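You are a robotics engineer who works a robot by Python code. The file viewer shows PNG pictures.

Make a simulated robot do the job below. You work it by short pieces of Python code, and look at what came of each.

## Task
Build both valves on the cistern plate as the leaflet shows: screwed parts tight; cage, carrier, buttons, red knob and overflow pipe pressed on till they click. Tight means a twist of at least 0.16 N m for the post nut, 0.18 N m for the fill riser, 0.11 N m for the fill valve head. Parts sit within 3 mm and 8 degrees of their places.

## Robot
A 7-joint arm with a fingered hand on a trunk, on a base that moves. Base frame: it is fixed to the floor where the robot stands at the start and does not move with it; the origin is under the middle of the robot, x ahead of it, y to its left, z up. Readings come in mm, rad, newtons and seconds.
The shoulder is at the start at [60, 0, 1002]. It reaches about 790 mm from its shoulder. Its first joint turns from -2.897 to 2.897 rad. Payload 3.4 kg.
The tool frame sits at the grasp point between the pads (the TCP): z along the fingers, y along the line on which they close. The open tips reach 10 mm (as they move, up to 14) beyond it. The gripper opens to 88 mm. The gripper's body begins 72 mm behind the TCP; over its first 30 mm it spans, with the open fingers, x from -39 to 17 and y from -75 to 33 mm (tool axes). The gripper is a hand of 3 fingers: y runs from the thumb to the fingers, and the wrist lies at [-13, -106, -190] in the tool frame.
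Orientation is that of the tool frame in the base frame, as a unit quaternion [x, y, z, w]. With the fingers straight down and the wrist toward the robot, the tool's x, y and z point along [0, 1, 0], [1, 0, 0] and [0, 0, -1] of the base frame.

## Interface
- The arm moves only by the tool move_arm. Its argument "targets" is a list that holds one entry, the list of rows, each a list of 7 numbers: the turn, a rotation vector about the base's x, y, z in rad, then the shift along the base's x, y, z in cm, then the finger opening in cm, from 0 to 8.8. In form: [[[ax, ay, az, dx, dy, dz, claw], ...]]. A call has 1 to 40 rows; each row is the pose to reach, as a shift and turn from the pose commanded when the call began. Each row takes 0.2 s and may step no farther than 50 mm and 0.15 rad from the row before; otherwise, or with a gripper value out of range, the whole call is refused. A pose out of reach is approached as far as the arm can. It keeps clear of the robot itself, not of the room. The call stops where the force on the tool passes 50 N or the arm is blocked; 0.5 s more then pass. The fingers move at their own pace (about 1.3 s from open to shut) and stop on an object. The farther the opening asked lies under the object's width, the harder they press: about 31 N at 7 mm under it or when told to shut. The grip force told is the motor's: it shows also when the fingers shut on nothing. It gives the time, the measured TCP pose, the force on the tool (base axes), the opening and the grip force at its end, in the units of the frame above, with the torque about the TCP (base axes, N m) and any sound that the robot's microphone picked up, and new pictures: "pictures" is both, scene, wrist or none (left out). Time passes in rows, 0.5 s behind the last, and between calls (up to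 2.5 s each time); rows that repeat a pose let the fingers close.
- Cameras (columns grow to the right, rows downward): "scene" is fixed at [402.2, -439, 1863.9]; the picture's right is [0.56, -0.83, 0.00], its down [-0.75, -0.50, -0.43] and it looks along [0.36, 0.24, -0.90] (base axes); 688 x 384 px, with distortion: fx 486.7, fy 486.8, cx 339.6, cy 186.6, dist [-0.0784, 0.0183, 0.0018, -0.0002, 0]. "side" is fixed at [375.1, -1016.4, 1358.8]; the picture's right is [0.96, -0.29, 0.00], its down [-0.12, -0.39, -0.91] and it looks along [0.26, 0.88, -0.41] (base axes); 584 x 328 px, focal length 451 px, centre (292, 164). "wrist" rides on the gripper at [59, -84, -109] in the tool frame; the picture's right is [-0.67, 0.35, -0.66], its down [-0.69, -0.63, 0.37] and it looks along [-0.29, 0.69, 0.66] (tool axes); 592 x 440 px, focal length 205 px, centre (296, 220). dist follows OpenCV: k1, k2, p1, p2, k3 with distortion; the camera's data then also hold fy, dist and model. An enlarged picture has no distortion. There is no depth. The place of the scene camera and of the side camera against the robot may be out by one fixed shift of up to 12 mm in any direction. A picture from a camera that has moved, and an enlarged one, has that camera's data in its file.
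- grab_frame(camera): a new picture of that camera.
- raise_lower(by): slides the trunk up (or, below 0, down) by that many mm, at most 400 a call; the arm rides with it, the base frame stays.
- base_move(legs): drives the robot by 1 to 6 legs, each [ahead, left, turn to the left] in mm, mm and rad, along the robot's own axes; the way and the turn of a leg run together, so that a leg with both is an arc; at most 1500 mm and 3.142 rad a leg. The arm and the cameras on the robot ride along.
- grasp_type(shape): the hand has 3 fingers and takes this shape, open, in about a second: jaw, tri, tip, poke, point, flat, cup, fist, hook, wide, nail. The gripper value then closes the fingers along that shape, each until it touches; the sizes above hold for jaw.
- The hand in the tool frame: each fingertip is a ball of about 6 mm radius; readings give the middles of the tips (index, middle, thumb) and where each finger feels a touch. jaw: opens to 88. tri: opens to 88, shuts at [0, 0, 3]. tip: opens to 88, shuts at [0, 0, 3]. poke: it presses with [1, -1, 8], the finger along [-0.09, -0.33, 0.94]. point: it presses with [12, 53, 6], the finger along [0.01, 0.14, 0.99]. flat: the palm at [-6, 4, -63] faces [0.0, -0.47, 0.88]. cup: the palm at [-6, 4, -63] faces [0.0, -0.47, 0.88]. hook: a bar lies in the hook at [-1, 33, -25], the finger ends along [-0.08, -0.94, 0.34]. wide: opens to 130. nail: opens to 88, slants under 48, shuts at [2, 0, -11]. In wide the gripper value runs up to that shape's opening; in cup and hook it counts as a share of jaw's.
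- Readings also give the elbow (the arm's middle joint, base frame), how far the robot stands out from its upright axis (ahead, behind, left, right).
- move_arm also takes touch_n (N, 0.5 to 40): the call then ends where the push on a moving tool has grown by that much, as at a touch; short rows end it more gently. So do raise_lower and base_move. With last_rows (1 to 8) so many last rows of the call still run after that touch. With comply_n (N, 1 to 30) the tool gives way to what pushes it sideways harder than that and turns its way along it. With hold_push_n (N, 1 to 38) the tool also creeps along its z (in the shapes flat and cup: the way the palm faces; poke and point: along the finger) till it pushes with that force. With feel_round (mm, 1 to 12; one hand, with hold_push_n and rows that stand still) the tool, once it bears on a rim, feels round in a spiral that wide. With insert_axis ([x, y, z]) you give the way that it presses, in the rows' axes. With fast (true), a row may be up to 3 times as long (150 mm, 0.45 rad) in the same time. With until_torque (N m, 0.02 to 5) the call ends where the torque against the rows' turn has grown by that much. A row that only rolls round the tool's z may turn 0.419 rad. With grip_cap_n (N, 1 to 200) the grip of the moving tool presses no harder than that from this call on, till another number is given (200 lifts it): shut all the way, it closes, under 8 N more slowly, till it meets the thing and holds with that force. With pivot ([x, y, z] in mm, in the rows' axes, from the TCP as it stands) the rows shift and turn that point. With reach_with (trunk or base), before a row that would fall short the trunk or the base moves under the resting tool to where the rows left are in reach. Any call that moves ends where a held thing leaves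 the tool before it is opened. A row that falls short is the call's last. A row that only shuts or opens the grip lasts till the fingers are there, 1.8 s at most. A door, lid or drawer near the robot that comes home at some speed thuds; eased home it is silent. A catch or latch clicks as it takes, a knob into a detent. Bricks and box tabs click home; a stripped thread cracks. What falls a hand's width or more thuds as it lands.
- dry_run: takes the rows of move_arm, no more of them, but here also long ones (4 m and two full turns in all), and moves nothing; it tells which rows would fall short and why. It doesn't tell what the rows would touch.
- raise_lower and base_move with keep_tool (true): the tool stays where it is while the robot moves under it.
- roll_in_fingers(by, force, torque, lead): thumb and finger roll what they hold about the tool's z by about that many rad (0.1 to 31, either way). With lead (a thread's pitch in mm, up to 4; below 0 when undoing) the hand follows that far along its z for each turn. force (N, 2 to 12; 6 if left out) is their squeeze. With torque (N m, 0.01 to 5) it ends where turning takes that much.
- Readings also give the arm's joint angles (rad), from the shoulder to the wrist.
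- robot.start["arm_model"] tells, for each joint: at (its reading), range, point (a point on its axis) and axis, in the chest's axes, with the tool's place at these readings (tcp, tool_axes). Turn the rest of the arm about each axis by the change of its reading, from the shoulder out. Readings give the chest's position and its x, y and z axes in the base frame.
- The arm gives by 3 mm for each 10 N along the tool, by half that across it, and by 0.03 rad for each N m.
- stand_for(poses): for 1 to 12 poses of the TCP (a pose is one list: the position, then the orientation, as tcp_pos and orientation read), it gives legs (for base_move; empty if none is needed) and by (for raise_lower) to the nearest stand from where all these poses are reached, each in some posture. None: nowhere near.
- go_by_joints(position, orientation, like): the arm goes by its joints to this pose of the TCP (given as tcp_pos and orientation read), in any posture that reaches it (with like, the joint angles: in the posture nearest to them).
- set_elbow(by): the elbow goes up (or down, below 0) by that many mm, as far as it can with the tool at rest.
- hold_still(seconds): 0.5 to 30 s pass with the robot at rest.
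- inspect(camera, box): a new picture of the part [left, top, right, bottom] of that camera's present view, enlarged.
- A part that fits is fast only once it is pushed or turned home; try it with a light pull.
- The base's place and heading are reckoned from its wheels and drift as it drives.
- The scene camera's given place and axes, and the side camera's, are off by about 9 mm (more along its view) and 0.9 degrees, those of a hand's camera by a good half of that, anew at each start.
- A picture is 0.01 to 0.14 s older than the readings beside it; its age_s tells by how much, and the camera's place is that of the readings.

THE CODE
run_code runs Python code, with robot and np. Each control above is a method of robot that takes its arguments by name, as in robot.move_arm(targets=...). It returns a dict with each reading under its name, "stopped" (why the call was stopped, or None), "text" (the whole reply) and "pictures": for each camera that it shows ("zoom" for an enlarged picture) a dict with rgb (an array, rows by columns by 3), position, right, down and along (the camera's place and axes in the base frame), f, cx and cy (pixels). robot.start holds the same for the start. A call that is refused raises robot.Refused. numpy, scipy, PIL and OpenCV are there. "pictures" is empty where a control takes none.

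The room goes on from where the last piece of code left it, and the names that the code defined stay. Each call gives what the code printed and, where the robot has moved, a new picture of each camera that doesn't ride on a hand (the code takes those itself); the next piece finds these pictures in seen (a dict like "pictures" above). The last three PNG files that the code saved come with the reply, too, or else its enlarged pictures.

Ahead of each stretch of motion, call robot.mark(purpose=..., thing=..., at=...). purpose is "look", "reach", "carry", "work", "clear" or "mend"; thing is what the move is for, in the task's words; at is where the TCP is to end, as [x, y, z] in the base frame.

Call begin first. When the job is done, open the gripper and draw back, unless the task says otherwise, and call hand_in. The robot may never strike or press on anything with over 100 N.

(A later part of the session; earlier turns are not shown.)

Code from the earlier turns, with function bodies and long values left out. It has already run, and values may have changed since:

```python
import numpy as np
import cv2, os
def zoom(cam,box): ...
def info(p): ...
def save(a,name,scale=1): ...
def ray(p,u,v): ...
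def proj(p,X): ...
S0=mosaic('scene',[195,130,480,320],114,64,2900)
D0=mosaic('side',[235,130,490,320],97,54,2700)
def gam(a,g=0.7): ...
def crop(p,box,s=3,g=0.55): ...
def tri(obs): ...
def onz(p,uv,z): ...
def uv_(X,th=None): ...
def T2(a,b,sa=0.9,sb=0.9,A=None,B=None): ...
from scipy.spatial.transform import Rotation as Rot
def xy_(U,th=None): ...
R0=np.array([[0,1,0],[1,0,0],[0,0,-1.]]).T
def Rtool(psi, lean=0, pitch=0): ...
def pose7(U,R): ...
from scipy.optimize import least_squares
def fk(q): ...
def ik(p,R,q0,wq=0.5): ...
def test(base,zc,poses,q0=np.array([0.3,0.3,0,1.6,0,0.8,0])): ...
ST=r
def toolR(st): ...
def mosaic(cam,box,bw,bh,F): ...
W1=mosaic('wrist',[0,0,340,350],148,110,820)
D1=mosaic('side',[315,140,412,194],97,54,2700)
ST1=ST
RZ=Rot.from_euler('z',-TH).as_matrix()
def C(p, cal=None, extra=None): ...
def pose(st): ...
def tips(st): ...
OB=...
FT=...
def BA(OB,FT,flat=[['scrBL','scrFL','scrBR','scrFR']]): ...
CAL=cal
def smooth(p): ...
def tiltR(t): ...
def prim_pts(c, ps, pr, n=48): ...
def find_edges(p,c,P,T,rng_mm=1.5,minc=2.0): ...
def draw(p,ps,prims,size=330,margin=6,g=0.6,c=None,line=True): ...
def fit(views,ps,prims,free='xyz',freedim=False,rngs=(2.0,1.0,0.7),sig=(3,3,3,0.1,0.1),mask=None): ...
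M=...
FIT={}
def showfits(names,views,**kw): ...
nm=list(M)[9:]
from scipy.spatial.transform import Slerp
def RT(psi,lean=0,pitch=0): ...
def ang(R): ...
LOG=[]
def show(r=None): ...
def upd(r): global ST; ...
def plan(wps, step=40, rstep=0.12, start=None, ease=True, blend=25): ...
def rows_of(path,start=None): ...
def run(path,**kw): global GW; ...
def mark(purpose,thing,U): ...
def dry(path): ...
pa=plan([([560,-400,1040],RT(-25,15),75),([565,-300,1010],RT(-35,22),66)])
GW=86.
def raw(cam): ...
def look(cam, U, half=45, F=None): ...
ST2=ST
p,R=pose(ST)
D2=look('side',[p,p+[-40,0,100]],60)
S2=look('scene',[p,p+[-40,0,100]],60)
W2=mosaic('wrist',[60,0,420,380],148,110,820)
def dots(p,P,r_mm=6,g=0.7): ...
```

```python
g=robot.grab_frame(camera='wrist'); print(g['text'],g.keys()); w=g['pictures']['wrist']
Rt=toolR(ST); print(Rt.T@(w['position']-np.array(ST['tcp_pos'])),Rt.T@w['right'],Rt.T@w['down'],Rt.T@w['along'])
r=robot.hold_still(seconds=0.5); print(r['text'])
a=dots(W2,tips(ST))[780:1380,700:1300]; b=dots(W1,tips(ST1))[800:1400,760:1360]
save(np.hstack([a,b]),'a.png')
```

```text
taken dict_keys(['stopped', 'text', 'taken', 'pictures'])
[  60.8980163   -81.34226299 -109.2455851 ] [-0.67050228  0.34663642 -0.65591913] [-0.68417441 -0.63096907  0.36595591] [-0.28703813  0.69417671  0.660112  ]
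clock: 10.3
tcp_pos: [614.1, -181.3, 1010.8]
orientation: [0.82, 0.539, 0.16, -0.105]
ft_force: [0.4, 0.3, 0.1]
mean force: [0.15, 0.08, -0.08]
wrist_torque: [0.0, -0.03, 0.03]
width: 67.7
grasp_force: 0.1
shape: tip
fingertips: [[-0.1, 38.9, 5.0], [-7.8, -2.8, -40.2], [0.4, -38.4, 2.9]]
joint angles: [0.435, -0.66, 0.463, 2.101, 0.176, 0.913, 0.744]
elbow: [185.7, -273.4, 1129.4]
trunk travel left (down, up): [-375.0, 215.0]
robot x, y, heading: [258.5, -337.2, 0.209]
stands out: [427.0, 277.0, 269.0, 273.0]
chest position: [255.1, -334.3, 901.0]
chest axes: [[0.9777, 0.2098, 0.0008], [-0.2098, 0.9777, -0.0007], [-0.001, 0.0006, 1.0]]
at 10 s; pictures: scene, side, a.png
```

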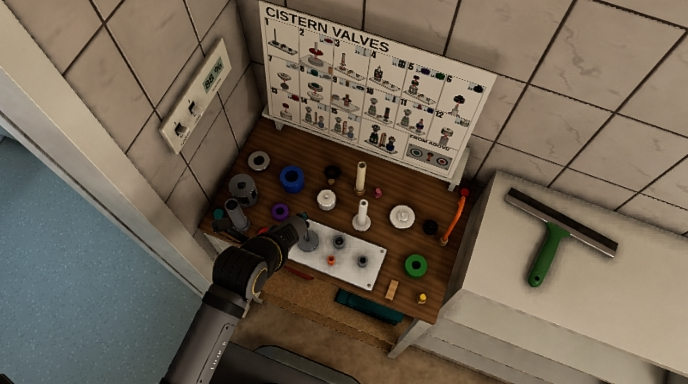

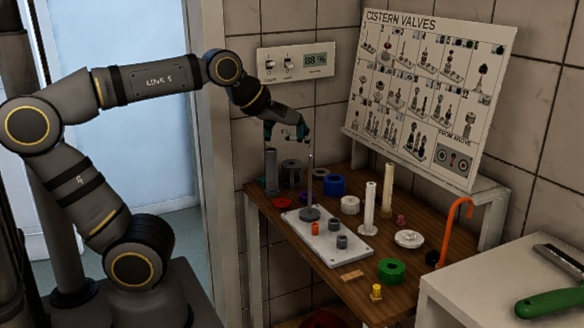

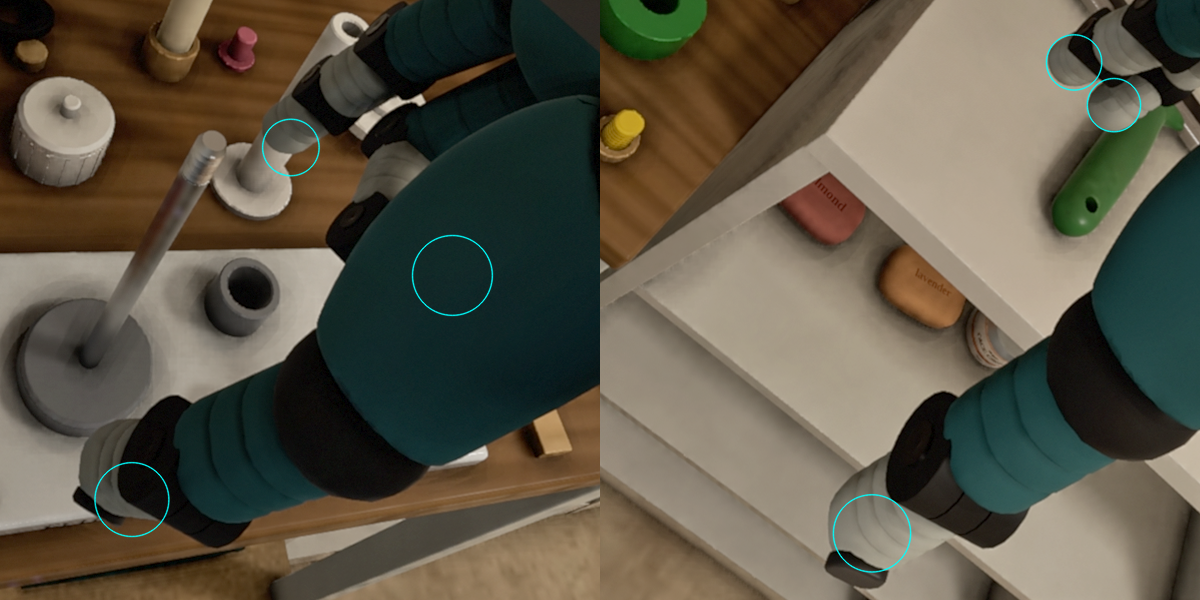

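```python
def camtool(p,st):
    c=C(p); t,R=pose(st); return R.T@(c['position']-t),R.T@np.array([c['right'],c['down'],c['along']]).T
o1,A1=camtool(W1,ST1); o2,A2=camtool(W2,ST2); print(o1,o2)
def pt(o,A,p,X):
    d=A.T@(np.array(X)-o); return np.array([p['cx']+p['f']*d[0]/d[2],p['cy']+p['f']*d[1]/d[2]]),d[2]
for X in ST2['fingertips']: print(pt(o1,A1,W2,X),pt(o2,A2,W2,X))
a=gam(W2['rgb'],0.6)[830:980,910:1060]; b=gam(W2['rgb'],0.6)[1160:1330,740:910]
q=proj(C(D2),tips(ST2)); print(q)
ims=[a,b]+[gam(D2['rgb'],0.6)[int(v)-40:int(v)+40,int(u)-30:int(u)+50] for u,v in q]
save(np.hstack([cv2.resize(i,(320,320),interpolation=cv2.INTER_CUBIC) for i in ims]),'a.png')
for st in (robot.start,ST1,ST2):
    a,b,_=fk(np.array(st['joint angles'])); A=np.array(st['chest axes']).T
    print((A@a+st['chest position']-st['tcp_pos']).round(1))
```

```text
[  59.19835967  -79.97650159 -108.38942932] [  61.92570191  -77.94920313 -108.18230448]
(array([984.1422251 , 912.36478695]), np.float64(174.33334455769736)) (array([990.41019016, 927.00289743]), np.float64(173.56522147688338))
(array([1141.38999768, 1032.79152482]), np.float64(117.59826664341236)) (array([1151.9755128 , 1054.95525318]), np.float64(116.82754679268564))
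(array([ 822.61506728, 1255.0818912 ]), np.float64(119.50434942992416)) (array([ 831.4840784 , 1279.08215693]), np.float64(118.73027995156704))
[[471.39999628 476.17862953]
 [338.93977591 388.50486747]
 [246.70598025 462.54029499]]
[ 0.3 -1.6 -0.7]
[1.  0.6 0.2]
[ 2.9  0.7 -1. ]
at 10 s; pictures: a.png
```

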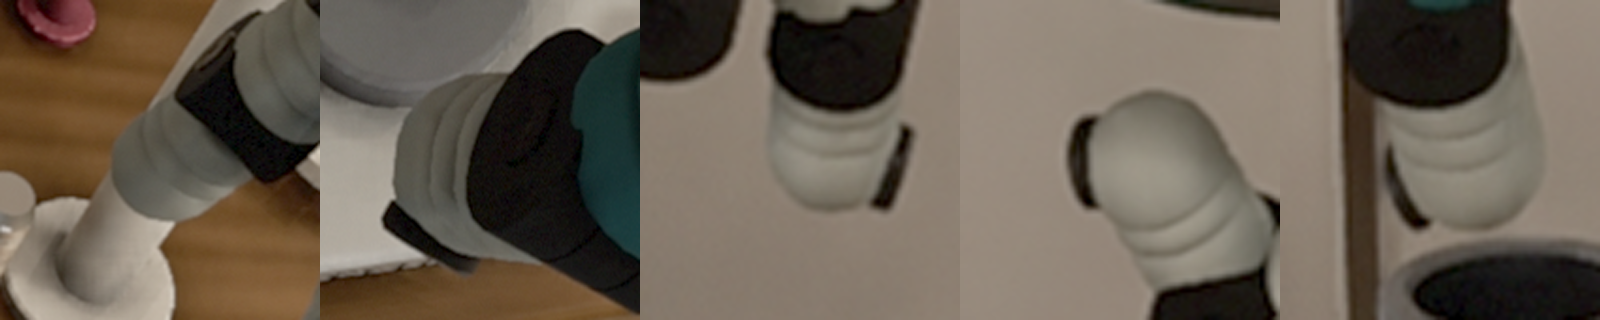

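```python
W1['st']=ST1; D1['st']=ST1
MOUNT=np.array([58.2,-83.4,-109.5]); MODE='tcp'
def C(p,cal=None,extra=None):
    cal=(cal or CAL)[p['cam']]
    if '_R' not in p:
        Rc=RZ@np.array([p['right'],p['down'],p['along']]).T; u_,_,vt=np.linalg.svd(Rc); p['_R']=u_@vt
    Rc=p['_R']; pos=RZ@p['position']
    if p['cam']=='wrist' and MODE=='tcp' and 'st' in p:
        t,R=pose(p['st']); pos=t+R@MOUNT
    pos=pos+Rc@cal[:3]; Rc=Rc@Rot.from_rotvec(cal[3:6]/1000).as_matrix()
    ex=p.get('extra') if extra is None else extra
    if ex is not None:
        pos=pos+ex[:3]; Rc=Rot.from_rotvec(ex[3:]/1000).as_matrix()@Rc
    return dict(position=pos,right=Rc[:,0],down=Rc[:,1],along=Rc[:,2],f=p['f'],cx=p['cx'],cy=p['cy'],rgb=p.get('rgb'))
wp2={'chrome':(173,570),'blue':(371,579),'cage':(107,667),'purple':(371,730),'seal':(351,872),'head':(540,616),'pink':(661,568),'over':(666,451),'post':(637,646),'sockO':(664,746),'scrBL':(476,736),'scrFL':(478,895),'tube':(735,564),'peg':(512,581)}
OB+=[(W2,k,np.array(a)/0.7,2.5) for k,a in wp2.items()]
tp=tips(ST2)
FT2=[(D2,tp[0],np.array([489,474.]),1.5),(D2,tp[1],np.array([355.5,386]),1.5),(D2,tp[2],np.array([265.5,463.2]),1.5),(W2,tp[0],np.array([988.8,906.9]),2),(W2,tp[2],np.array([817,1247.6]),3)]
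FT+=FT2
for MODE in ('given','tcp'):
    cal,XP,s=BA(OB,FT); print(MODE,{k:v.round(1) for k,v in cal.items()}); print('cost',s.cost,'ft',s.fun[2*len(OB):2*len(OB)+2*len(FT)].round(1)); print(XP['post'].round(1),XP['seal'].round(1),XP['stub'].round(1))
```

```text
given {'scene': array([ 3.2, -7.6, -2.6, -3.2,  2.5,  7.8]), 'side': array([ 4.3,  3.9,  6. , -3.8, -5.5,  3.4]), 'wrist': array([  0.4,   0.4,  -1.1,   3. , -11.6,  -0.4])}
cost 50.131109962597414 ft [  0.5  -0.4   0.    0.8   0.6  -2.3  -0.8  -3.1  -2.3  -4.3   0.3 -11.2
  -2.2   1.3  -0.7   1.8  -1.5  -1.   -0.5   5.2   4.3   1.4]
[ 612.5 -314.7  981.7] [ 588.5 -222.7  829.5] [ 611.9 -445.   852.1]
tcp {'scene': array([ 5.8, -8.2,  3. , -5.3, -0.9,  5.2]), 'side': array([ 7.3,  2.7,  9.8, -5.5, -9.3,  5.5]), 'wrist': array([  0.7,  -1.3,   1.3,   2.2, -16.8,  -4.1])}
cost 29.97587787791305 ft [ 0.9 -0.3  0.6  1.  -0.8 -1.2  1.1  0.5 -0.3 -0.6 -0.4 -4.7 -1.1  0.4
 -0.3  1.  -0.9 -1.6 -1.8  2.   1.4 -0.6]
[ 611.4 -315.2  981.5] [ 586.7 -223.7  830.3] [ 610.9 -444.6  852.4]
at 10 s; pictures: none, as the robot has not moved
```

```python
CAL=cal; MODE='tcp'
PR={
'seal':[('c',0,21.6,'far'),('c',0,4.7,'all'),('c',-3.8,21.6,'near')],
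'tube':[('c',0,4.5,'all'),('c',0,8.8,'far'),('s',-90,-5,9),('c',-113.8,20.7,'near'),('c',-110,20.7,'far2')],
'cage':[('c',0,9.7,'all'),('c',0,28.6,'far'),('c',-60.5,28.6,'near')],
'green':[('c',0,9.7,'all'),('c',0,23.7,'far'),('s',-23,-3,23.9),('c',-26,23.6,'near')],
'purple':[('c',0,9.7,'all'),('c',0,18.7,'far'),('s',-15,-2,18.9),('c',-17.4,18.7,'near')],
'nut':[('c',0,7.7,'far'),('c',-9,15.9,'far2'),('s',-22,-11,16),('c',-24,16,'near')],
'carrier':[('c',0,3.4,'far'),('c',-7.1,12,'far2'),('c',-11.9,27.7,'far'),('c',-18.5,27.8,'near')],
'chrome':[('c',0,13.1,'all'),('c',0,26,'all')],
'teal':[('c',-1.6,12,'far'),('s',-16,-3,12),('c',-17.5,11.8,'near')],
'riser':[('c',0,11.2,'all'),('c',0,14.3,'far'),('s',-95,-5,14.5),('s',-118,-109,19.1),('c',-120.3,18.8,'near')],
'blue':[('c',0,15.2,'all'),('c',0,26.8,'far'),('s',-35,-3,26.9),('c',-39.2,26.6,'near')],
'head':[('c',0,3.4,'far'),('c',-8.5,20.8,'far'),('s',-31,-13,21.1),('c',-34.1,20.7,'near')],
'pink':[('c',0,5.5,'far'),('s',-12,-2,5.9),('c',-19,10.4,'near'),('c',-16.2,10.4,'far2')],
'over':[('c',0,6.4,'all'),('c',0,8.7,'far'),('s',-100,-5,9)],
'yellow':[('c',0,5.8,'far'),('s',-17,-2,6.1)],
'post':[('c',0,3.5,'far'),('s',-125,-18,4),('c',-138.2,23.7,'far'),('c',-149.7,23.9,'near')],
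'sockO':[('c',0,9.6,'all'),('c',0,13.2,'far'),('s',-17,-2,13.2),('c',-19.3,13.1,'near')],
'sockR':[('c',0,4.6,'all'),('c',0,7.6,'far'),('s',-22,-2,7.7),('c',-24,7.7,'near')],
'stub':[('c',0,6.7,'all'),('c',0,10.7,'far'),('s',-20,-2,10.8),('c',-21.3,10.8,'near')]}
MA=np.array([[-0.6697,0.3475,-0.6563],[-0.6857,-0.6284,0.3672],[-0.2848,0.696,0.6592]]).T
u_,_,vt=np.linalg.svd(MA); MA=u_@vt
EX={}   # clock -> pose error of that reading
def tpose(st,ex=None):
    p,R=pose(st); e=(EX if ex is None else ex).get(st['clock'],np.zeros(6))
    return p+e[:3],Rot.from_rotvec(e[3:]/1000).as_matrix()@R
def ttips(st,ex=None):
    p,R=tpose(st,ex); return np.array(st['fingertips'])@R.T+p
def C(p,cal=None,ex=None):
    cal=(cal or CAL)[p['cam']]
    if p['cam']=='wrist' and 'st' in p:
        t,R=tpose(p['st'],ex); pos=t+R@MOUNT; Rc=R@MA
    else:
        if '_R' not in p:
            Rc=RZ@np.array([p['right'],p['down'],p['along']]).T; u_,_,vt=np.linalg.svd(Rc); p['_R']=u_@vt
        Rc=p['_R']; pos=RZ@p['position']
    pos=pos+Rc@cal[:3]; Rc=Rc@Rot.from_rotvec(cal[3:6]/1000).as_matrix()
    return dict(position=pos,right=Rc[:,0],down=Rc[:,1],along=Rc[:,2],f=p['f'],cx=p['cx'],cy=p['cy'],rgb=p.get('rgb'))
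def light(p): return {k:v for k,v in p.items() if k not in('rgb','sm')}
def measure(p,names,X,rngs=(2.5,1.2,0.7),minfrac=0.55,verbose=False):
    out=[]; c=C(p); H,W=p['rgb'].shape[:2]; lp=light(p)
    for n in names:
        uv=proj(c,X[n][:3]); d=(X[n][:3]-c['position'])@c['along']
        if d<20 or not(10<uv[0]<W-10 and 10<uv[1]<H-10): continue
        tot=sum(len(prim_pts(c,np.r_[X[n][:3],0,0],q)[0]) for q in PR[n])
        try: ps,_,q=fit([p],X[n],PR[n],rngs=rngs,sig=(1.5,1.5,1.5,1,1))
        except Exception as e: continue
        if verbose: print(n,q,tot,(ps[:3]-X[n][:3]).round(1))
        if q[1]>minfrac*tot: out.append((lp,n,proj(c,ps[:3]),0.2*c['f']/d))
    return out
def BA(OB,FT,X0,sigp=(1.2,3.0)):
    names=sorted(set(o[1] for o in OB)); clocks=sorted(set([o[0]['st']['clock'] for o in OB if o[0]['cam']=='wrist']+[o[0]['st']['clock'] for o in FT]))
    nn=18+3*len(names)
    def un(x): return {'scene':x[:6],'side':x[6:12],'wrist':x[12:18]},dict(zip(names,x[18:nn].reshape(-1,3))),dict(zip(clocks,x[nn:].reshape(-1,6)))
    G={}
    for o in OB: G.setdefault(id(o[0]),[]).append(o)
    G=[(g[0][0],[o[1] for o in g],np.array([o[2] for o in g]),np.array([o[3] for o in g])[:,None]) for g in G.values()]
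    def f(x):
        cal,X,ex=un(x)
        r=[((proj(C(p,cal,ex),np.array([X[n] for n in ns]))-uv)/s).ravel() for p,ns,uv,s in G]
        r+=[(proj(C(p,cal,ex),ttips(p['st'],ex)[i])-uv)/s for p,i,uv,s in FT]
        r+=[cal['scene']/[10,10,12,12,12,12],cal['side']/[10,10,12,12,12,12],cal['wrist']/[4,4,4,8,8,8]]+[e/np.repeat(sigp,3) for e in ex.values()]
        zs=np.array([X[n][2]-h for n,h in HT.items() if n in X]); r.append((zs-zs.mean())/0.5)
        zs=np.array([X[n][2] for n in ['scrBL','scrFL','scrBR','scrFR']]); r.append((zs-zs.mean())/0.15)
        return np.concatenate(r)
    s=least_squares(f,np.r_[CAL['scene'],CAL['side'],CAL['wrist'],np.ravel([X0[n][:3] for n in names]),np.ravel([EX.get(c,np.zeros(6)) for c in clocks])],loss='soft_l1')
    return un(s.x)+(s,)
HT={'cage':61,'green':26,'purple':17.5,'blue':39.2,'head':34.3,'tube':114.3,'riser':121}
FT=[(light(p),i,uv,0.6*p['f']/np.linalg.norm(tips(p['st'])[i]-C(p)['position'])) for (p,_,uv,s),i in zip(FT,[0,1,2,0,1,2,0,1,2,0,2])]
CAL,XP,EX,s=BA(OB,FT,XP); print(s.cost,{k:v.round(1) for k,v in EX.items()})
for it in range(2):
    OE=[o for o in OB if o[1] not in PR]
    for p in (S0,D0,W1,W2):
        o=measure(p,PR,XP); OE+=o; print([x[1] for x in o]) if it else 0
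    cnt={n:sum(o[1]==n for o in OE) for n in PR}; OE+=[o for o in OB if cnt.get(o[1],9)<2]
    CAL,X2,EX,s=BA(OE,FT,XP); XP.update(X2); print(s.cost,len(s.fun),{k:v.round(1) for k,v in CAL.items()},{k:v.round(1) for k,v in EX.items()})
print('ft',s.fun[2*len(OE):2*len(OE)+2*len(FT)].round(1))
print({k:list(map(float,v.round(1))) for k,v in XP.items()})
```

```text
23.961992201147247 {4.5: array([-1.2,  0.3,  0. ,  0.2, -1.4,  1.5]), 9.8: array([ 0.8, -0.3,  0.1, -0.3, -0.1,  0.4])}
29.441413813032685 245 {'scene': array([  1. , -11.7,   6.6,  -8.9,   4.6,   6. ]), 'side': array([ 6.3,  3.6, 13.3, -4.3, -7.7,  4.3]), 'wrist': array([ -0.2,  -1.3,   1.4,  -0.2, -11. ,  -4.1])} {4.5: array([-1. ,  0.3, -0. ,  0.3, -0.3,  1.5]), 9.8: array([ 0.7, -0.3,  0.1, -1.2, -0.8,  0.2])}
['seal', 'tube', 'cage', 'green', 'purple', 'nut', 'carrier', 'chrome', 'teal', 'riser', 'blue', 'head', 'pink', 'over', 'yellow', 'post', 'sockO', 'sockR', 'stub']
['seal', 'tube', 'cage', 'green', 'purple', 'nut', 'carrier', 'chrome', 'teal', 'riser', 'blue', 'head', 'pink', 'over', 'yellow', 'post', 'sockO', 'sockR', 'stub']
['tube', 'green', 'purple', 'nut', 'carrier', 'blue', 'head', 'pink', 'over', 'yellow', 'post', 'sockO', 'sockR', 'stub']
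['seal', 'tube', 'cage', 'purple', 'chrome', 'riser', 'blue', 'head', 'pink', 'over', 'yellow', 'post', 'sockO']
28.46756745499474 245 {'scene': array([  1.1, -11.2,   7. ,  -8.5,   4.6,   5.8]), 'side': array([ 6.4,  3.6, 13.6, -4.3, -7.8,  4.2]), 'wrist': array([ -0.3,  -1.2,   1.4,   0.3, -10.7,  -4.1])} {4.5: array([-1. ,  0.4, -0. ,  0.2, -0.3,  1.4]), 9.8: array([ 0.6, -0.4,  0.1, -1.2, -1. ,  0.2])}
ft [ 0.2 -0.1  0.1  0.9 -1.7 -0.6  0.7  0.4 -0.4 -0.4  0.3 -3.3 -0.3  0.4
  0.2  0.5 -0.7 -1.4 -1.3  1.5  1.5 -0.3]
{'blue': [734.0, -223.7, 859.0], 'cage': [662.7, -135.0, 880.9], 'carrier': [742.6, -491.8, 850.9], 'chrome': [753.5, -126.0, 832.4], 'green': [644.6, -555.3, 845.7], 'head': [719.0, -316.3, 854.4], 'legFR': [854.6, -580.4, 819.1], 'nut': [746.0, -559.0, 843.8], 'over': [775.2, -376.6, 948.7], 'peg': [770.1, -307.0, 826.4], 'pink': [782.7, -418.7, 839.2], 'post': [611.0, -315.9, 982.8], 'purple': [652.4, -229.1, 837.4], 'riser': [594.0, -158.5, 941.0], 'scrBL': [652.0, -280.2, 832.5], 'scrBR': [650.8, -476.2, 832.5], 'scrFL': [570.5, -279.6, 832.5], 'scrFR': [569.5, -475.9, 832.5], 'seal': [586.4, -226.2, 832.5], 'shelfFR': [812.2, -579.5, 946.5], 'sockO': [632.4, -381.9, 851.4], 'sockR': [586.5, -381.6, 856.7], 'stub': [610.1, -445.4, 853.5], 'teal': [595.4, -100.6, 837.6], 'tube': [701.4, -409.0, 934.1], 'unitFL': [616.0, -653.3, 900.1], 'yellow': [584.6, -589.6, 847.7]}
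at 10 s; pictures: none, as the robot has not moved
```

```python
ZT=820.
def hand_spheres(w,shape):
    S=[]; h=w/2
    def cap(a,b,ra,rb,name):
        n=int(np.linalg.norm(np.subtract(b,a))/5)+2
        for t in np.linspace(0,1,n): S.append((name,*(np.array(a)*(1-t)+np.array(b)*t),ra*(1-t)+rb*t))
    tt=(0.5,-h-6,4); ip=(2,-h*0.8-14,-15); mc=(6,-h*0.45-25,-48)
    cap(tt,ip,6.5,8,'thumbtip'); cap(ip,mc,8,11,'thumb'); cap(mc,(2,-36,-78),13,16,'thumb')
    xi=0 if shape in('tip','nail') else 5
    cap((xi,h+6,4),(xi+3,h+11,-9),6,7,'indextip'); cap((xi+3,h+11,-9),(11,h*0.5+28,-33),7,8,'index'); cap((11,h*0.5+28,-33),(2,18,-70),8,9,'index')
    if shape in('tip','nail'):
        cap((-8,-3,-40),(-12,6,-26),6,7,'mid'); cap((-12,6,-26),(-17,30,-27),7,8,'mid'); cap((-17,30,-27),(-15,22,-68),8,9,'mid')
    else:
        cap((-9,h+6,4),(-11,h+11,-9),6,7,'midtip'); cap((-11,h+11,-9),(-16,h*0.5+30,-35),7,8,'mid'); cap((-16,h*0.5+30,-35),(-15,18,-70),8,9,'mid')
    for x in(-22,0): cap((x*0.8,12,-74),(x,-42,-98),13,18,'palm')
    cap((-13,-58,-126),(-13,-106,-190),42,45,'wrist'); cap((-13,-106,-190),(-13,-106,-191),55,55,'wrist')
    cap((62,-90,-115),(68,-100,-125),17,19,'cam'); cap((60,-92,-120),(15,-65,-128),10,10,'cam')
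    return [s[0] for s in S],np.array([s[1:4] for s in S],float),np.array([s[4] for s in S])
CY={}  # name -> list of (u,v,r,z0,z1)
def setcy(n,X,segs): CY[n]=[(X[0],X[1],r,X[2]+a,X[2]+b) for r,a,b in segs]
SEG={'seal':[(22,-4,0)],'tube':[(9,-114,0),(21,-114,-110)],'cage':[(29,-61,0)],'green':[(24,-26,0)],'purple':[(19,-18,0)],'nut':[(16,-24,-8),(8,-8,0)],'carrier':[(28,-19,-12),(12,-31,-6),(3.5,-6,0)],'chrome':[(26,-12,0)],'teal':[(12,-18,0)],'riser':[(14.5,-121,0),(19,-121,-105)],'blue':[(27,-39,0)],'head':[(21,-34,-8),(3.5,-8,0)],'pink':[(6,-19,0),(10.5,-19,-16)],'over':[(9,-129,0),(13,-129,-109)],'yellow':[(6,-28,0),(11,-28,-20)],'post':[(4,-150,0),(24,-150,-138)],'sockO':[(13,-20,0)],'sockR':[(8,-25,0)],'stub':[(11,-22,0)]}
for n in SEG: setcy(n,XP[n],SEG[n])
CY['washer']=[(787,-303,18,820,832)]; CY['knob']=[(852,-602,12,820,838)]
CY['hook']=[(724,-594,4.5,820,955),(724,-594,10,820,843),(731,-594,8,950,972),(748,-594,12,962,980),(766,-594,8,950,975),(772,-595,5,932,960)]
BX={'table':((546,-630,795),(900,-68,ZT)),'plate':((561,-485,ZT),(661,-271,832)),'wallL':((479,-55,0),(910,60,2200)),'wallL2':((520,-65,0),(910,60,2200)),'wallB':((902,-2000,0),(1000,0,2200)),'shelf':((811,-581,934),(902,-120,948)),'legR':((854,-581,ZT),(902,-565,940)),'legL':((854,-136,ZT),(902,-120,940)),'leaf1':((810,-563,948),(902,-143,1050)),'leaf2':((823,-563,1050),(902,-143,1260)),'unit':((615,-1800,0),(902,-652,901)),'panel':((600,-92,1075),(820,-60,1175))}
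def clear(path,skip=(),shape=None,held=None,top=4):
    res={}; prev=(pose(ST)+(GW,)) if len(path)>1 else path[0]; full=[]
    for q in path:
        sl=Slerp([0,1],Rot.from_matrix([prev[1],q[1]]))
        for t in(0.33,0.67,1): full.append((prev[0]*(1-t)+q[0]*t,sl(t).as_matrix(),prev[2]*(1-t)+q[2]*t))
        prev=q
    for k,(p,R,w_) in enumerate(full):
        nm,P,r=hand_spheres(w_,shape or ST['shape'])
        if held is not None: nm=nm+['held']*len(held); P=np.vstack([P,np.array(held)[:,:3]]); r=np.r_[r,np.array(held)[:,3]]
        P=P@R.T+p
        for n in list(CY)+list(BX):
            if n in skip: continue
            if n in CY:
                d=np.min([np.hypot(np.clip(np.hypot(P[:,0]-u,P[:,1]-v)-rr,0,None),np.clip(np.maximum(a-P[:,2],P[:,2]-b),0,None)) for u,v,rr,a,b in CY[n]],0)-r
            else: d=np.linalg.norm(np.clip(np.maximum(np.array(BX[n][0])-P,P-np.array(BX[n][1])),0,None),axis=1)-r
            i=d.argmin()
            if n not in res or d[i]<res[n][0]: res[n]=(round(float(d[i]),1),nm[i],k//3)
    return sorted([(v[0],n,v[1],v[2]) for n,v in res.items()])[:top]
Rs=RT(-45,30); tgt=XP['seal']+[0,0,-2]
pre=tgt+[0,0,28]-Rs@[0,0,5]
pa=plan([([575,-232,1000],RT(-42,28),60),(pre,Rs,56)]); print(clear(pa)); dry(pa)
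print(clear([(tgt-Rs@[0,0,5],Rs,54)],top=6), clear([(np.r_[XP['post'][:2],847]-Rs@[0,0,5],Rs,50)],top=6))
```

```text
[(18.5, 'post', 'indextip', 0), (23.2, 'seal', 'thumbtip', 7), (28.1, 'plate', 'indextip', 7), (30.0, 'purple', 'indextip', 7)]
dry: every row is in reach
fingertips at the last pose, as now bent (base frame): [[652.0, -126.0, 859.0], [602.0, -126.0, 893.0], [587.0, -83.0, 860.0]]
[(4.5, 'seal', 'thumbtip', 0), (5.1, 'table', 'thumbtip', 0), (9.8, 'plate', 'mid', 0), (21.5, 'post', 'mid', 0), (22.9, 'purple', 'indextip', 0), (28.7, 'riser', 'thumbtip', 0)] [(1.2, 'post', 'thumbtip', 0), (9.6, 'plate', 'thumbtip', 0), (15.9, 'sockO', 'mid', 0), (18.6, 'sockR', 'mid', 0), (21.6, 'table', 'thumbtip', 0), (42.0, 'seal', 'thumbtip', 0)]
at 10 s; pictures: scene, side
```

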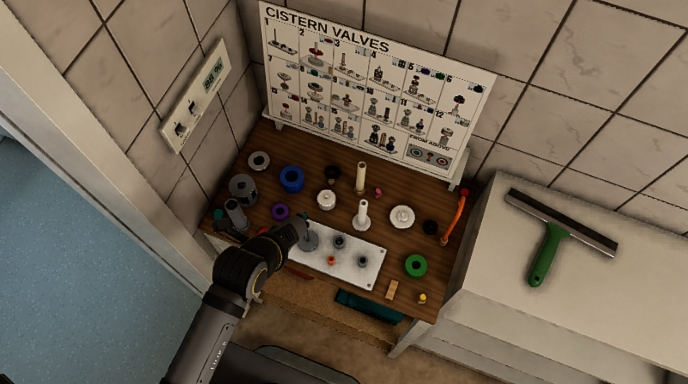

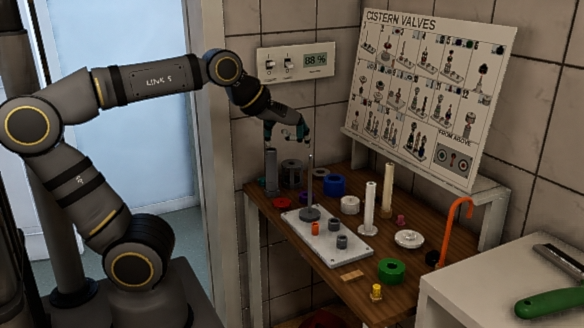

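```python
mark('reach','red seal',tgt)
run(pa); print(ST['fingertips'])
def crop_at(p,U,half,size=400,g=0.65,P=None,prims=None):
    c=C(p); ctr=proj(c,U); s=size/2/(half*c['f']/((np.array(U)-c['position'])@c['along']))
    Mx=np.array([[s,0,size/2-s*ctr[0]],[0,s,size/2-s*ctr[1]]]); im=cv2.warpAffine(gam(p['rgb'],g),Mx,(size,size),flags=cv2.INTER_CUBIC)
    if P is not None:
        for X,rr in zip(P,(5.4,5.7,6.2)):
            q=proj(c,X)*s+Mx[:,2]; cv2.circle(im,(int(q[0]*16),int(q[1]*16)),int(16*s*rr*c['f']/((X-c['position'])@c['along'])),(0,255,0),1,cv2.LINE_AA,4)
    for ps,prs in (prims or []):
        ps=np.array(list(ps)+[0]*(5-len(ps)),float)
        for pr in prs:
            for q in proj(c,prim_pts(c,ps,pr,36)[0])*s+Mx[:,2]: cv2.circle(im,(int(q[0]*16),int(q[1]*16)),14,(0,255,255),-1,cv2.LINE_AA,4)
    return im
def wview(box=(60,60,400,380)):
    m=mosaic('wrist',box,148,110,820); m['st']=ST; return m
ST3=ST; p,R=pose(ST); W3=wview(); D3=look('side',p,50); S3=look('scene',p,50)
mid=p+[0,0,-12]
save(np.hstack([crop_at(v,mid,55,520,P=ttips(ST),prims=[(XP['seal'],PR['seal'])]) for v in (W3,D3,S3)]),'a.png')
```

```text
t 12.4 p [ 585.  -226.8  863.1] ang [-45.   29.8   0.2] F [-0.8 -0.8 -0.2] T [0.02 0.02 0.01] w 58.1 g 0.0 q [ 0.47 -0.51  0.98  2.41 -0.27  0.44  1.76] joints allow a turn about the tool's z of: [2.793, -0.349]
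[[0.5, 32.7, 3.7], [-6.6, -2.9, -39.3], [-0.1, -34.8, 3.2]]
at 12 s; pictures: scene, side, a.png
```

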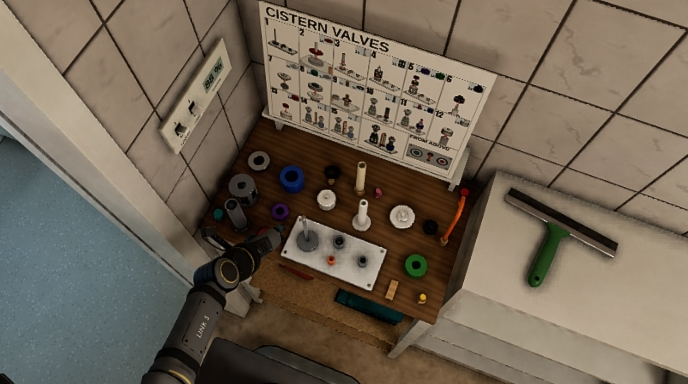

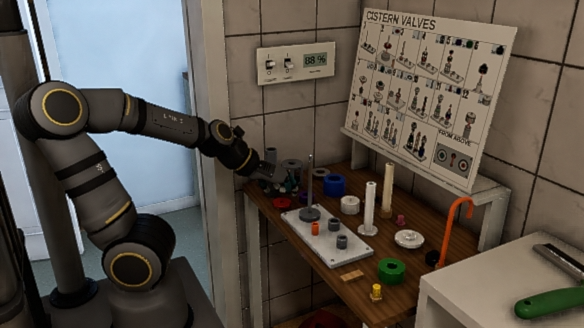

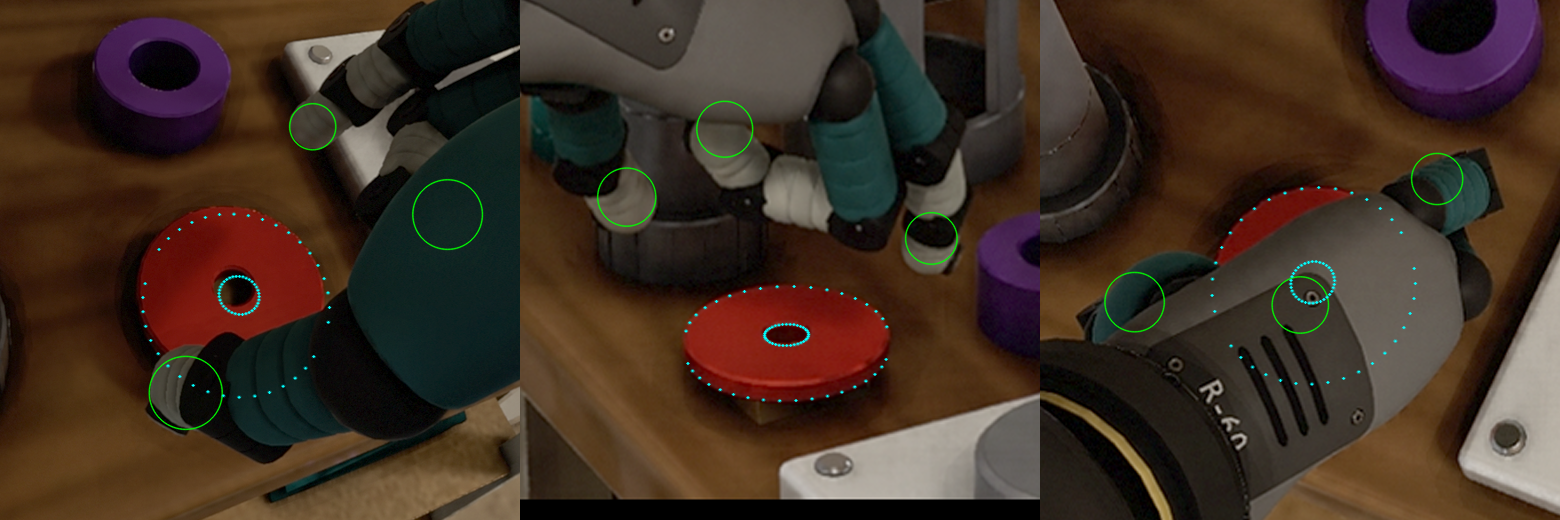

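```python
def uncrop(p,U,half,size,q):
    c=C(p); ctr=proj(c,U); s=size/2/(half*c['f']/((np.array(U)-c['position'])@c['along'])); return (np.array(q,float)-size/2)/s+ctr
def addtip(p,i,uv,sig=0.5): FT.append((light(p),i,np.array(uv),sig*p['f']/np.linalg.norm(tips(p['st'])[i]-C(p)['position'])))
addtip(D3,0,uncrop(D3,mid,55,520,(930-520,248))); addtip(D3,2,uncrop(D3,mid,55,520,(622-520,205)),0.7)
addtip(W3,0,uncrop(W3,mid,55,520,(313,126))); addtip(W3,2,uncrop(W3,mid,55,520,(186,386)),0.8)
STATIC=set(PR)
o=measure(W3,STATIC,XP,rngs=(3,1.5,0.7),verbose=True); print([x[1] for x in o]); OE+=o
def reBA():
    global CAL,EX
    CAL,X2,E2,s=BA(OE,FT,XP); XP.update(X2); EX.update(E2); print(round(s.cost,1),len(s.fun),{k:v.round(1).tolist() for k,v in CAL.items()},{k:v.round(1).tolist() for k,v in list(EX.items())[-4:]}); return s
s=reBA(); print('ft',s.fun[2*len(OE):2*len(OE)+2*len(FT)].round(1))
save(np.hstack([crop_at(v,mid,55,520,P=ttips(ST),prims=[(XP['seal'],PR['seal']),(XP['purple'],PR['purple'])]) for v in (W3,D3)]),'a.png')
print(XP['seal'],ttips(ST).round(1))
```

```text
carrier (0.2, 33, 51) 96 [-8.8 16.   7.8]
cage (0.32, 16, 23) 96 [ 0.6  1.4 -0.5]
seal (0.11, 75, 86) 96 [1.8 0.7 0.9]
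chrome (0.17, 10, 16) 96 [-0.1  0.3  0.2]
over (0.2, 71, 94) 104 [ 1.9  0.3 -0.6]
purple (0.09, 104, 116) 128 [2.1 0.6 0.6]
pink (0.1, 88, 105) 104 [-3.3  5.2  2.7]
riser (0.16, 139, 162) 160 [2.3 0.6 0.7]
sockO (0.13, 11, 15) 128 [-0.4 -0.2 -0.1]
head (0.19, 74, 98) 104 [0.9 0.8 1.2]
blue (0.09, 109, 123) 128 [2.5 0.2 0.3]
teal (0.17, 47, 57) 80 [-2.6 -3.3  5.8]
['seal', 'over', 'purple', 'pink', 'riser', 'head', 'blue', 'teal']
50.8 275 {'scene': [0.1, -12.4, 6.5, -8.9, 5.5, 6.0], 'side': [6.7, 3.7, 13.8, -3.4, -7.8, 4.2], 'wrist': [-0.4, -0.9, 0.9, 1.5, -10.1, -3.6]} {4.5: [-0.4, 0.4, 0.1, 0.3, 0.4, 0.7], 9.8: [1.4, -0.1, 0.3, -1.4, -0.3, -0.5], 12.4: [-0.9, -0.4, -0.4, -0.9, -1.8, 0.3]}
ft [ 0.4  0.2  0.3  1.1 -1.5 -0.6  0.6  0.4 -0.5 -0.5  0.6 -4.   0.1  0.8
  0.5  0.8 -0.3 -1.  -1.4  1.3  1.7 -0.9 -1.6 -1.2 -0.2 -0.2 -0.3 -0.
 -0.   1.1]
[ 587.00028459 -225.81534746  833.08478919] [[ 608.8 -248.7  859.7]
 [ 564.1 -243.1  893.5]
 [ 560.4 -201.6  859.9]]
at 12 s; pictures: a.png
```

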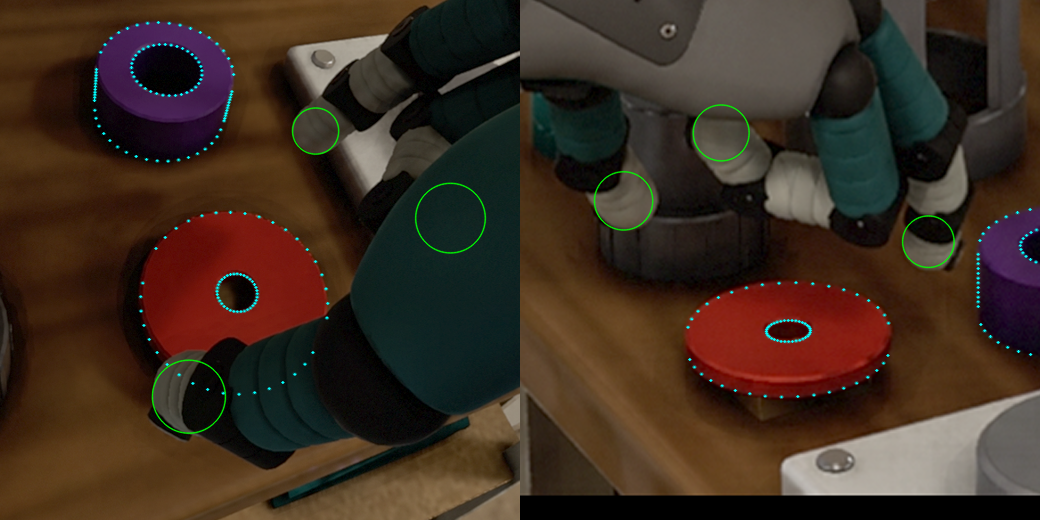

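```python
OE=[o for o in OE if not(o[0].get('st') is ST3 and o[1] in('pink','teal'))]; s=reBA()
def tipmid(st=None):
    t=ttips(st or ST); return (t[0]+t[2])/2 if (st or ST)['shape'] in('tip','nail') else (t[0]+t[1])/4+t[2]/2
d=XP['seal']+[0,0,-1.8]-tipmid(); print(d)
p,R=pose(ST); pa=plan([(p+d,None,55)],step=16); pa+=[pa[-1],(pa[-1][0],pa[-1][1],0)]
run(pa,grip_cap_n=9); print(ST['fingertips'])
def views(U,half=45,cams=('wrist','side'),wbox=(130,130,350,340)):
    return [wview(wbox) if c=='wrist' else look(c,U,half) for c in cams]
V=views(XP['seal'])
save(np.hstack([crop_at(v,XP['seal'],45,520,P=tips(ST),prims=[(XP['seal'],PR['seal'])]) for v in V]),'a.png')
```

```text
36.4 271 {'scene': [0.8, -12.1, 6.1, -8.5, 4.8, 6.3], 'side': [6.7, 3.9, 13.6, -3.1, -7.7, 4.3], 'wrist': [-0.4, -0.8, 0.8, 1.8, -10.1, -4.0]} {4.5: [-0.4, 0.4, 0.1, 0.7, 0.4, 0.3], 9.8: [1.4, -0.0, 0.4, -0.8, -0.3, -0.7], 12.4: [-0.9, -0.4, -0.5, -2.4, -1.4, 0.9]}
[  2.35315034  -0.62166199 -28.37078929]
t 15.4 p [ 587.8 -229.3  834.1] ang [-45.   29.8   0.2] F [0.5 0.6 0.4] T [ 0.    0.02 -0.01] w 37.5 g 8.6 q [ 0.58 -0.47  1.1   2.45 -0.42  0.34  1.93] mean force: [0.07, -0.09, -0.07] touch: [[0.1, 21.2, 3.1], -, [0.9, -20.7, 3.6]] joints allow a turn about the tool's z of: [2.967, 0.0]
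[[-0.5, 25.1, 3.3], [-7.3, -3.2, -44.3], [0.0, -25.6, 2.4]]
at 15 s; pictures: scene, side, a.png
```

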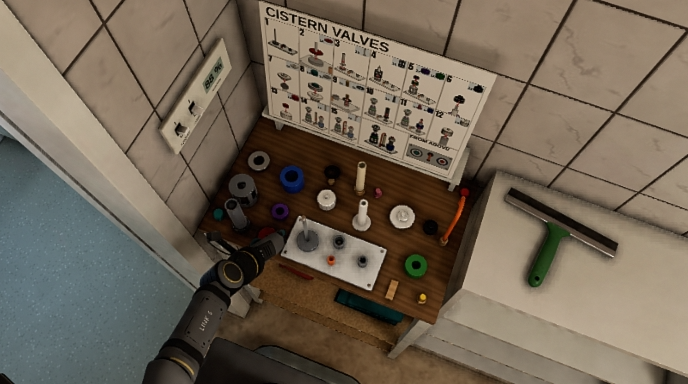

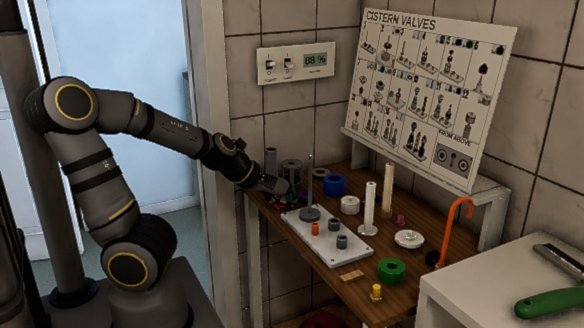

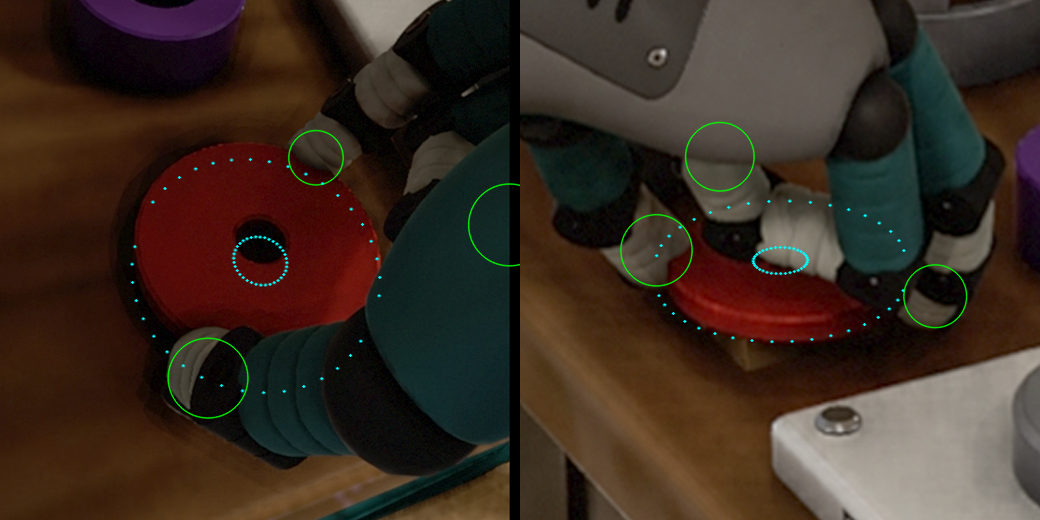

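```python
def camtcp(p):
    t,R=pose(p['st']); return RZ@p['position']-R@MOUNT
def fktcp(st):
    a,b,_=fk(np.array(st['joint angles'])); return RZ@(np.array(st['chest axes']).T@a+st['chest position'])
def locate(W,names,rngs=(4,2,1,0.7),sig=(1.5,3),tipobs=(),verbose=True):
    # refine the pose error of this reading from static parts seen by the wrist camera
    st=W['st']; k=st['clock']; e=EX.get(k,np.zeros(6)).copy()
    for rg in rngs:
        c=C(W,ex={k:e}); E=[]
        for n in names:
            X=np.array(list(XP[n])+[0]*(5-len(XP[n])))
            if (X[:3]-c['position'])@c['along']<25: continue
            for pr in PR[n]:
                P,T=prim_pts(c,X,pr); 
                if ((P-c['position'])@c['along']).min()<20: continue
                uv,nn,ok=find_edges(W,c,P,T,rg); ok&=~hidden(c,P,st)
                if ok.any(): E.append((P[ok],uv[ok],nn[ok],n))
        P=np.vstack([a[0] for a in E]); uv=np.vstack([a[1] for a in E]); nn=np.vstack([a[2] for a in E]); kk=((P-c['position'])@c['along'])/c['f']
        def f(x): return np.r_[((proj(C(W,ex={k:x}),P)-uv)*nn).sum(1)*kk/0.25/1.0,x/np.repeat(sig,3)*3]
        s=least_squares(f,e,loss='cauchy'); e=s.x
    EX[k]=e
    if verbose: print('locate',e.round(1),'inl',int((np.abs(s.fun[:-6])<1.6).sum()),len(s.fun)-6,'med',round(np.median(np.abs(s.fun[:-6]))*0.25,2),sorted(set(a[3] for a in E)))
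    return e
def hidden(c,P,st=None,pad=0):
    st=st or ST; nm,Sx,r=hand_spheres(st['width'],st['shape']); t,R=tpose(st)
    keep=np.array([n not in('cam',) for n in nm]); Sx=Sx[keep]@R.T+t-c['position']; r=r[keep]+pad
    D=P-c['position']; Ln=np.linalg.norm(D,axis=1); D=D/Ln[:,None]; a=D@Sx.T; d2=(Sx**2).sum(1)[None]-a*a
    return ((d2<r*r)&(a>0)&(a<Ln[:,None]+2)).any(1)
W4=wview(); ST4=ST
STATIC-={'seal'}
locate(W4,['purple','riser','cage','blue','chrome','head','post','over'])
for W in (W1,W2,W3,W4):
    st=W['st']; p=pose(st)[0]; print(st['clock'],'EX',EX[st['clock']][:3].round(1),'cam',(camtcp(W)-p).round(1),'fk',(fktcp(st)-p).round(1))
ps,_,q=fit([W4],XP['seal'],PR['seal'],free='xyzab',mask=lambda c,P:~hidden(c,P),sig=(2,2,2,0.1,0.1)); print(ps.round(2),q)
save(np.hstack([crop_at(W4,XP['seal']+[30,0,0],90,520,P=ttips(ST),prims=[(XP[n],PR[n]) for n in('seal','purple','riser','blue')]),crop_at(V[1],XP['seal'],45,520,P=ttips(ST),prims=[(ps,PR['seal'])])]),'a.png')
```

```text
locate [-1.8 -0.4  0.2 -1.   1.5  2.6] inl 361 460 med 0.16 ['blue', 'cage', 'head', 'over', 'post', 'purple', 'riser']
4.5 EX [-0.4  0.4  0.1] cam [ 0. -0. -0.] fk [1.1 0.3 0.2]
9.8 EX [ 1.4 -0.   0.4] cam [3.2 1.  0.8] fk [ 2.9  0.1 -1. ]
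12.4 EX [-0.9 -0.4 -0.5] cam [0.1 0.6 0.2] fk [ 0.8  1.3 -0.6]
15.4 EX [-1.8 -0.4  0.2] cam [-1.3  0.9  0.2] fk [ 0.3  0.8 -0.8]
[ 5.8851e+02 -2.2725e+02  8.3403e+02  0.0000e+00  1.0000e-02] (0.14, 79, 82)
at 15 s; pictures: a.png
```

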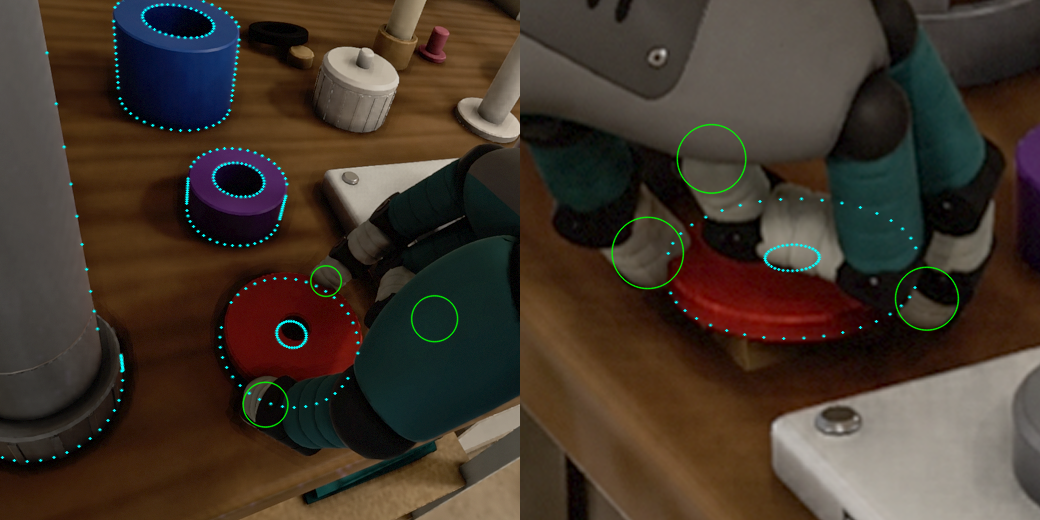

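```python
def setpose(st,w):
    Rc=RZ@np.array([w['right'],w['down'],w['along']]).T; u_,_,vt=np.linalg.svd(Rc); R=u_@vt@MA.T
    st['P']=RZ@w['position']-R@MOUNT; st['R']=R
def rpose(st): return RZ@np.array(st['tcp_pos']),RZ@Rot.from_quat(st['orientation']).as_matrix()
def pose(st): return (st['P'].copy(),st['R']) if 'P' in st else rpose(st)
OE+=measure(W4,['purple','riser','blue','head','over'],XP)
for W in (W1,W2,W3,W4): setpose(W['st'],W)
print([o[0]['st'] is ST1 for o in FT][:3], ST1['clock'])
EX={}
s=reBA(); print('ft',s.fun[2*len(OE):2*len(OE)+2*len(FT)].round(1))
for W in (W1,W2,W3,W4):
    st=W['st']; p,R=pose(st); print(st['clock'],'read',(rpose(st)[0]-p).round(1),(1000*Rot.from_matrix(rpose(st)[1]@R.T).as_rotvec()).round(1),'fk',(fktcp(st)-p).round(1))
```

```text
[True, True, True] 4.5
38.8 283 {'scene': [0.3, -13.5, 4.9, -8.9, 4.9, 7.6], 'side': [6.0, 3.4, 13.1, -3.2, -6.8, 5.3], 'wrist': [-0.4, -0.7, 0.6, 3.0, -9.9, -2.0]} {4.5: [0.1, 1.1, 0.4, 1.3, 0.0, 1.1], 9.8: [-0.6, -0.1, -0.0, -2.3, -0.1, 1.2], 12.4: [0.0, -0.3, -0.4, -4.0, -2.9, -1.2], 15.4: [0.2, -0.5, 0.1, 2.0, 1.0, -0.8]}
ft [ 0.3  0.3  0.2  1.2 -1.3 -0.8  0.5  0.5 -0.6 -0.4  0.8 -4.2 -0.1  0.7
  0.7  0.6 -0.2 -1.3 -1.5  1.4  1.9 -1.1 -1.8 -1.1 -0.2 -0.1 -0.4  0.
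  0.1  1. ]
4.5 read [0.3 0.4 0.1] [ 2.1 -2.3  1.4] fk [1.4 0.7 0.3]
9.8 read [-2.8 -1.  -0.6] [-1.1 -2.3  2. ] fk [ 0.2 -0.9 -1.6]
12.4 read [ 0.2 -0.9  0.2] [-1.8 -3.8 -2.7] fk [ 1.1  0.4 -0.5]
15.4 read [ 1.4 -1.3  0.1] [-1.5 -2.7 -2.9] fk [ 1.7 -0.5 -0.7]
at 15 s; pictures: none, as the robot has not moved
```

```python
def upd(r):
    global ST; ST=r; setpose(r,robot.grab_frame(camera='wrist')['pictures']['wrist']); LOG.append({k:v for k,v in r.items() if k!='pictures'}); show(r); return r
def show(r=None):
    r=r or ST; p,R=pose(r); F=RZ@np.array(r.get('mean force',r['ft_force'])); Tq=RZ@np.array(r['wrist_torque'])
    known=('clock','tcp_pos','orientation','ft_force','wrist_torque','width','grasp_force','shape','fingertips','joint angles','elbow','trunk travel','robot x','stands out','chest ','mean force')
    ex=[l for l in r['text'].split('\n') if not l.startswith(known)]
    print('t',r['clock'],'p',p.round(1),'rd',(rpose(r)[0]-p).round(1),'ang',ang(R),'F',F.round(1),'T',Tq.round(2),'w',r['width'],'g',r['grasp_force'],'q',np.round(r['joint angles'],2),*ex)
np.set_printoptions(suppress=True,linewidth=200)
def heldfit(V,n,guess,free='xyzab',sig=(2,2,2,0.1,0.1),rngs=(2.5,1.2,0.7),prims=None):
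    ps,_,q=fit(V,guess,prims or PR[n],free=free,mask=lambda c,P:~hidden(c,P),sig=sig,rngs=rngs); return ps,q
def in_tool(ps,st=None):
    t,R=tpose(st or ST); return R.T@(ps[:3]-t),R.T@tiltR(ps[3:5])[:,2]
def from_tool(h,st=None):
    t,R=tpose(st or ST); a=R@h[1]; return np.r_[t+R@h[0],a[0],a[1]]
ps,q=heldfit([W4,V[1]],'seal',np.r_[XP['seal'],0,0]); print(ps.round(3),q); HS=in_tool(ps); print(HS)
del CY['seal']
p,R=pose(ST); POST=XP['post'].copy()
end=POST+[0,0,12]-R@HS[0]
pa=plan([(p+[0,0,30],),([590,-236,1005],),([end[0],end[1]+20,1012],),(end,)]); print(clear(pa,held=[list(HS[0]+R.T@[20*np.cos(a),20*np.sin(a),-2])+[3] for a in np.arange(0,6.2,0.4)]))
mark('carry','red seal',end); run(pa)
V=views(POST,50,('wrist','side','scene'),wbox=(60,60,400,380)); locate(V[0],['post','purple','blue','head','sockO','riser','cage','over'])
ps,q=heldfit(V[:2],'seal',from_tool(HS)); print(ps.round(3),q,POST)
save(np.hstack([crop_at(v,POST+[0,0,5],40,480,prims=[(ps,PR['seal']),(POST,PR['post'])]) for v in V]),'a.png')
```

```text
[ 589.359 -226.25   833.375   -0.006   -0.003] (0.15, 95, 98)
(array([2.7550031 , 0.34656758, 2.37404429]), array([ 0.49129601, -0.00918379, -0.87094425]))
[(3.8, 'post', 'thumbtip', 8), (10.1, 'table', 'thumbtip', 0), (14.7, 'plate', 'mid', 0), (21.4, 'purple', 'held', 0)]
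t 17.8 p [ 610.3 -315.5  995.5] rd [-1.  -0.9 -0.9] ang [-45.2  29.8   0.4] F [0.4 0.7 0. ] T [-0.01  0.01 -0.03] w 37.1 g 9.2 q [ 0.18 -0.5   0.31  2.14 -0.18  0.73  1.22] touch: [[-0.8, 21.1, 2.9], -, [-0.2, -21.2, 3.0]] joints allow a turn about the tool's z of: [2.094, -4.538]
locate [-0.1 -1.1 -1.2 -2.3  1.1  1.6] inl 512 582 med 0.16 ['blue', 'cage', 'head', 'over', 'post', 'purple', 'riser']
[ 612.691 -314.365  993.674    0.006    0.002] (0.1, 99, 110) [ 612.44102134 -314.58819839  983.32993547]
at 18 s; pictures: scene, side, a.png
```

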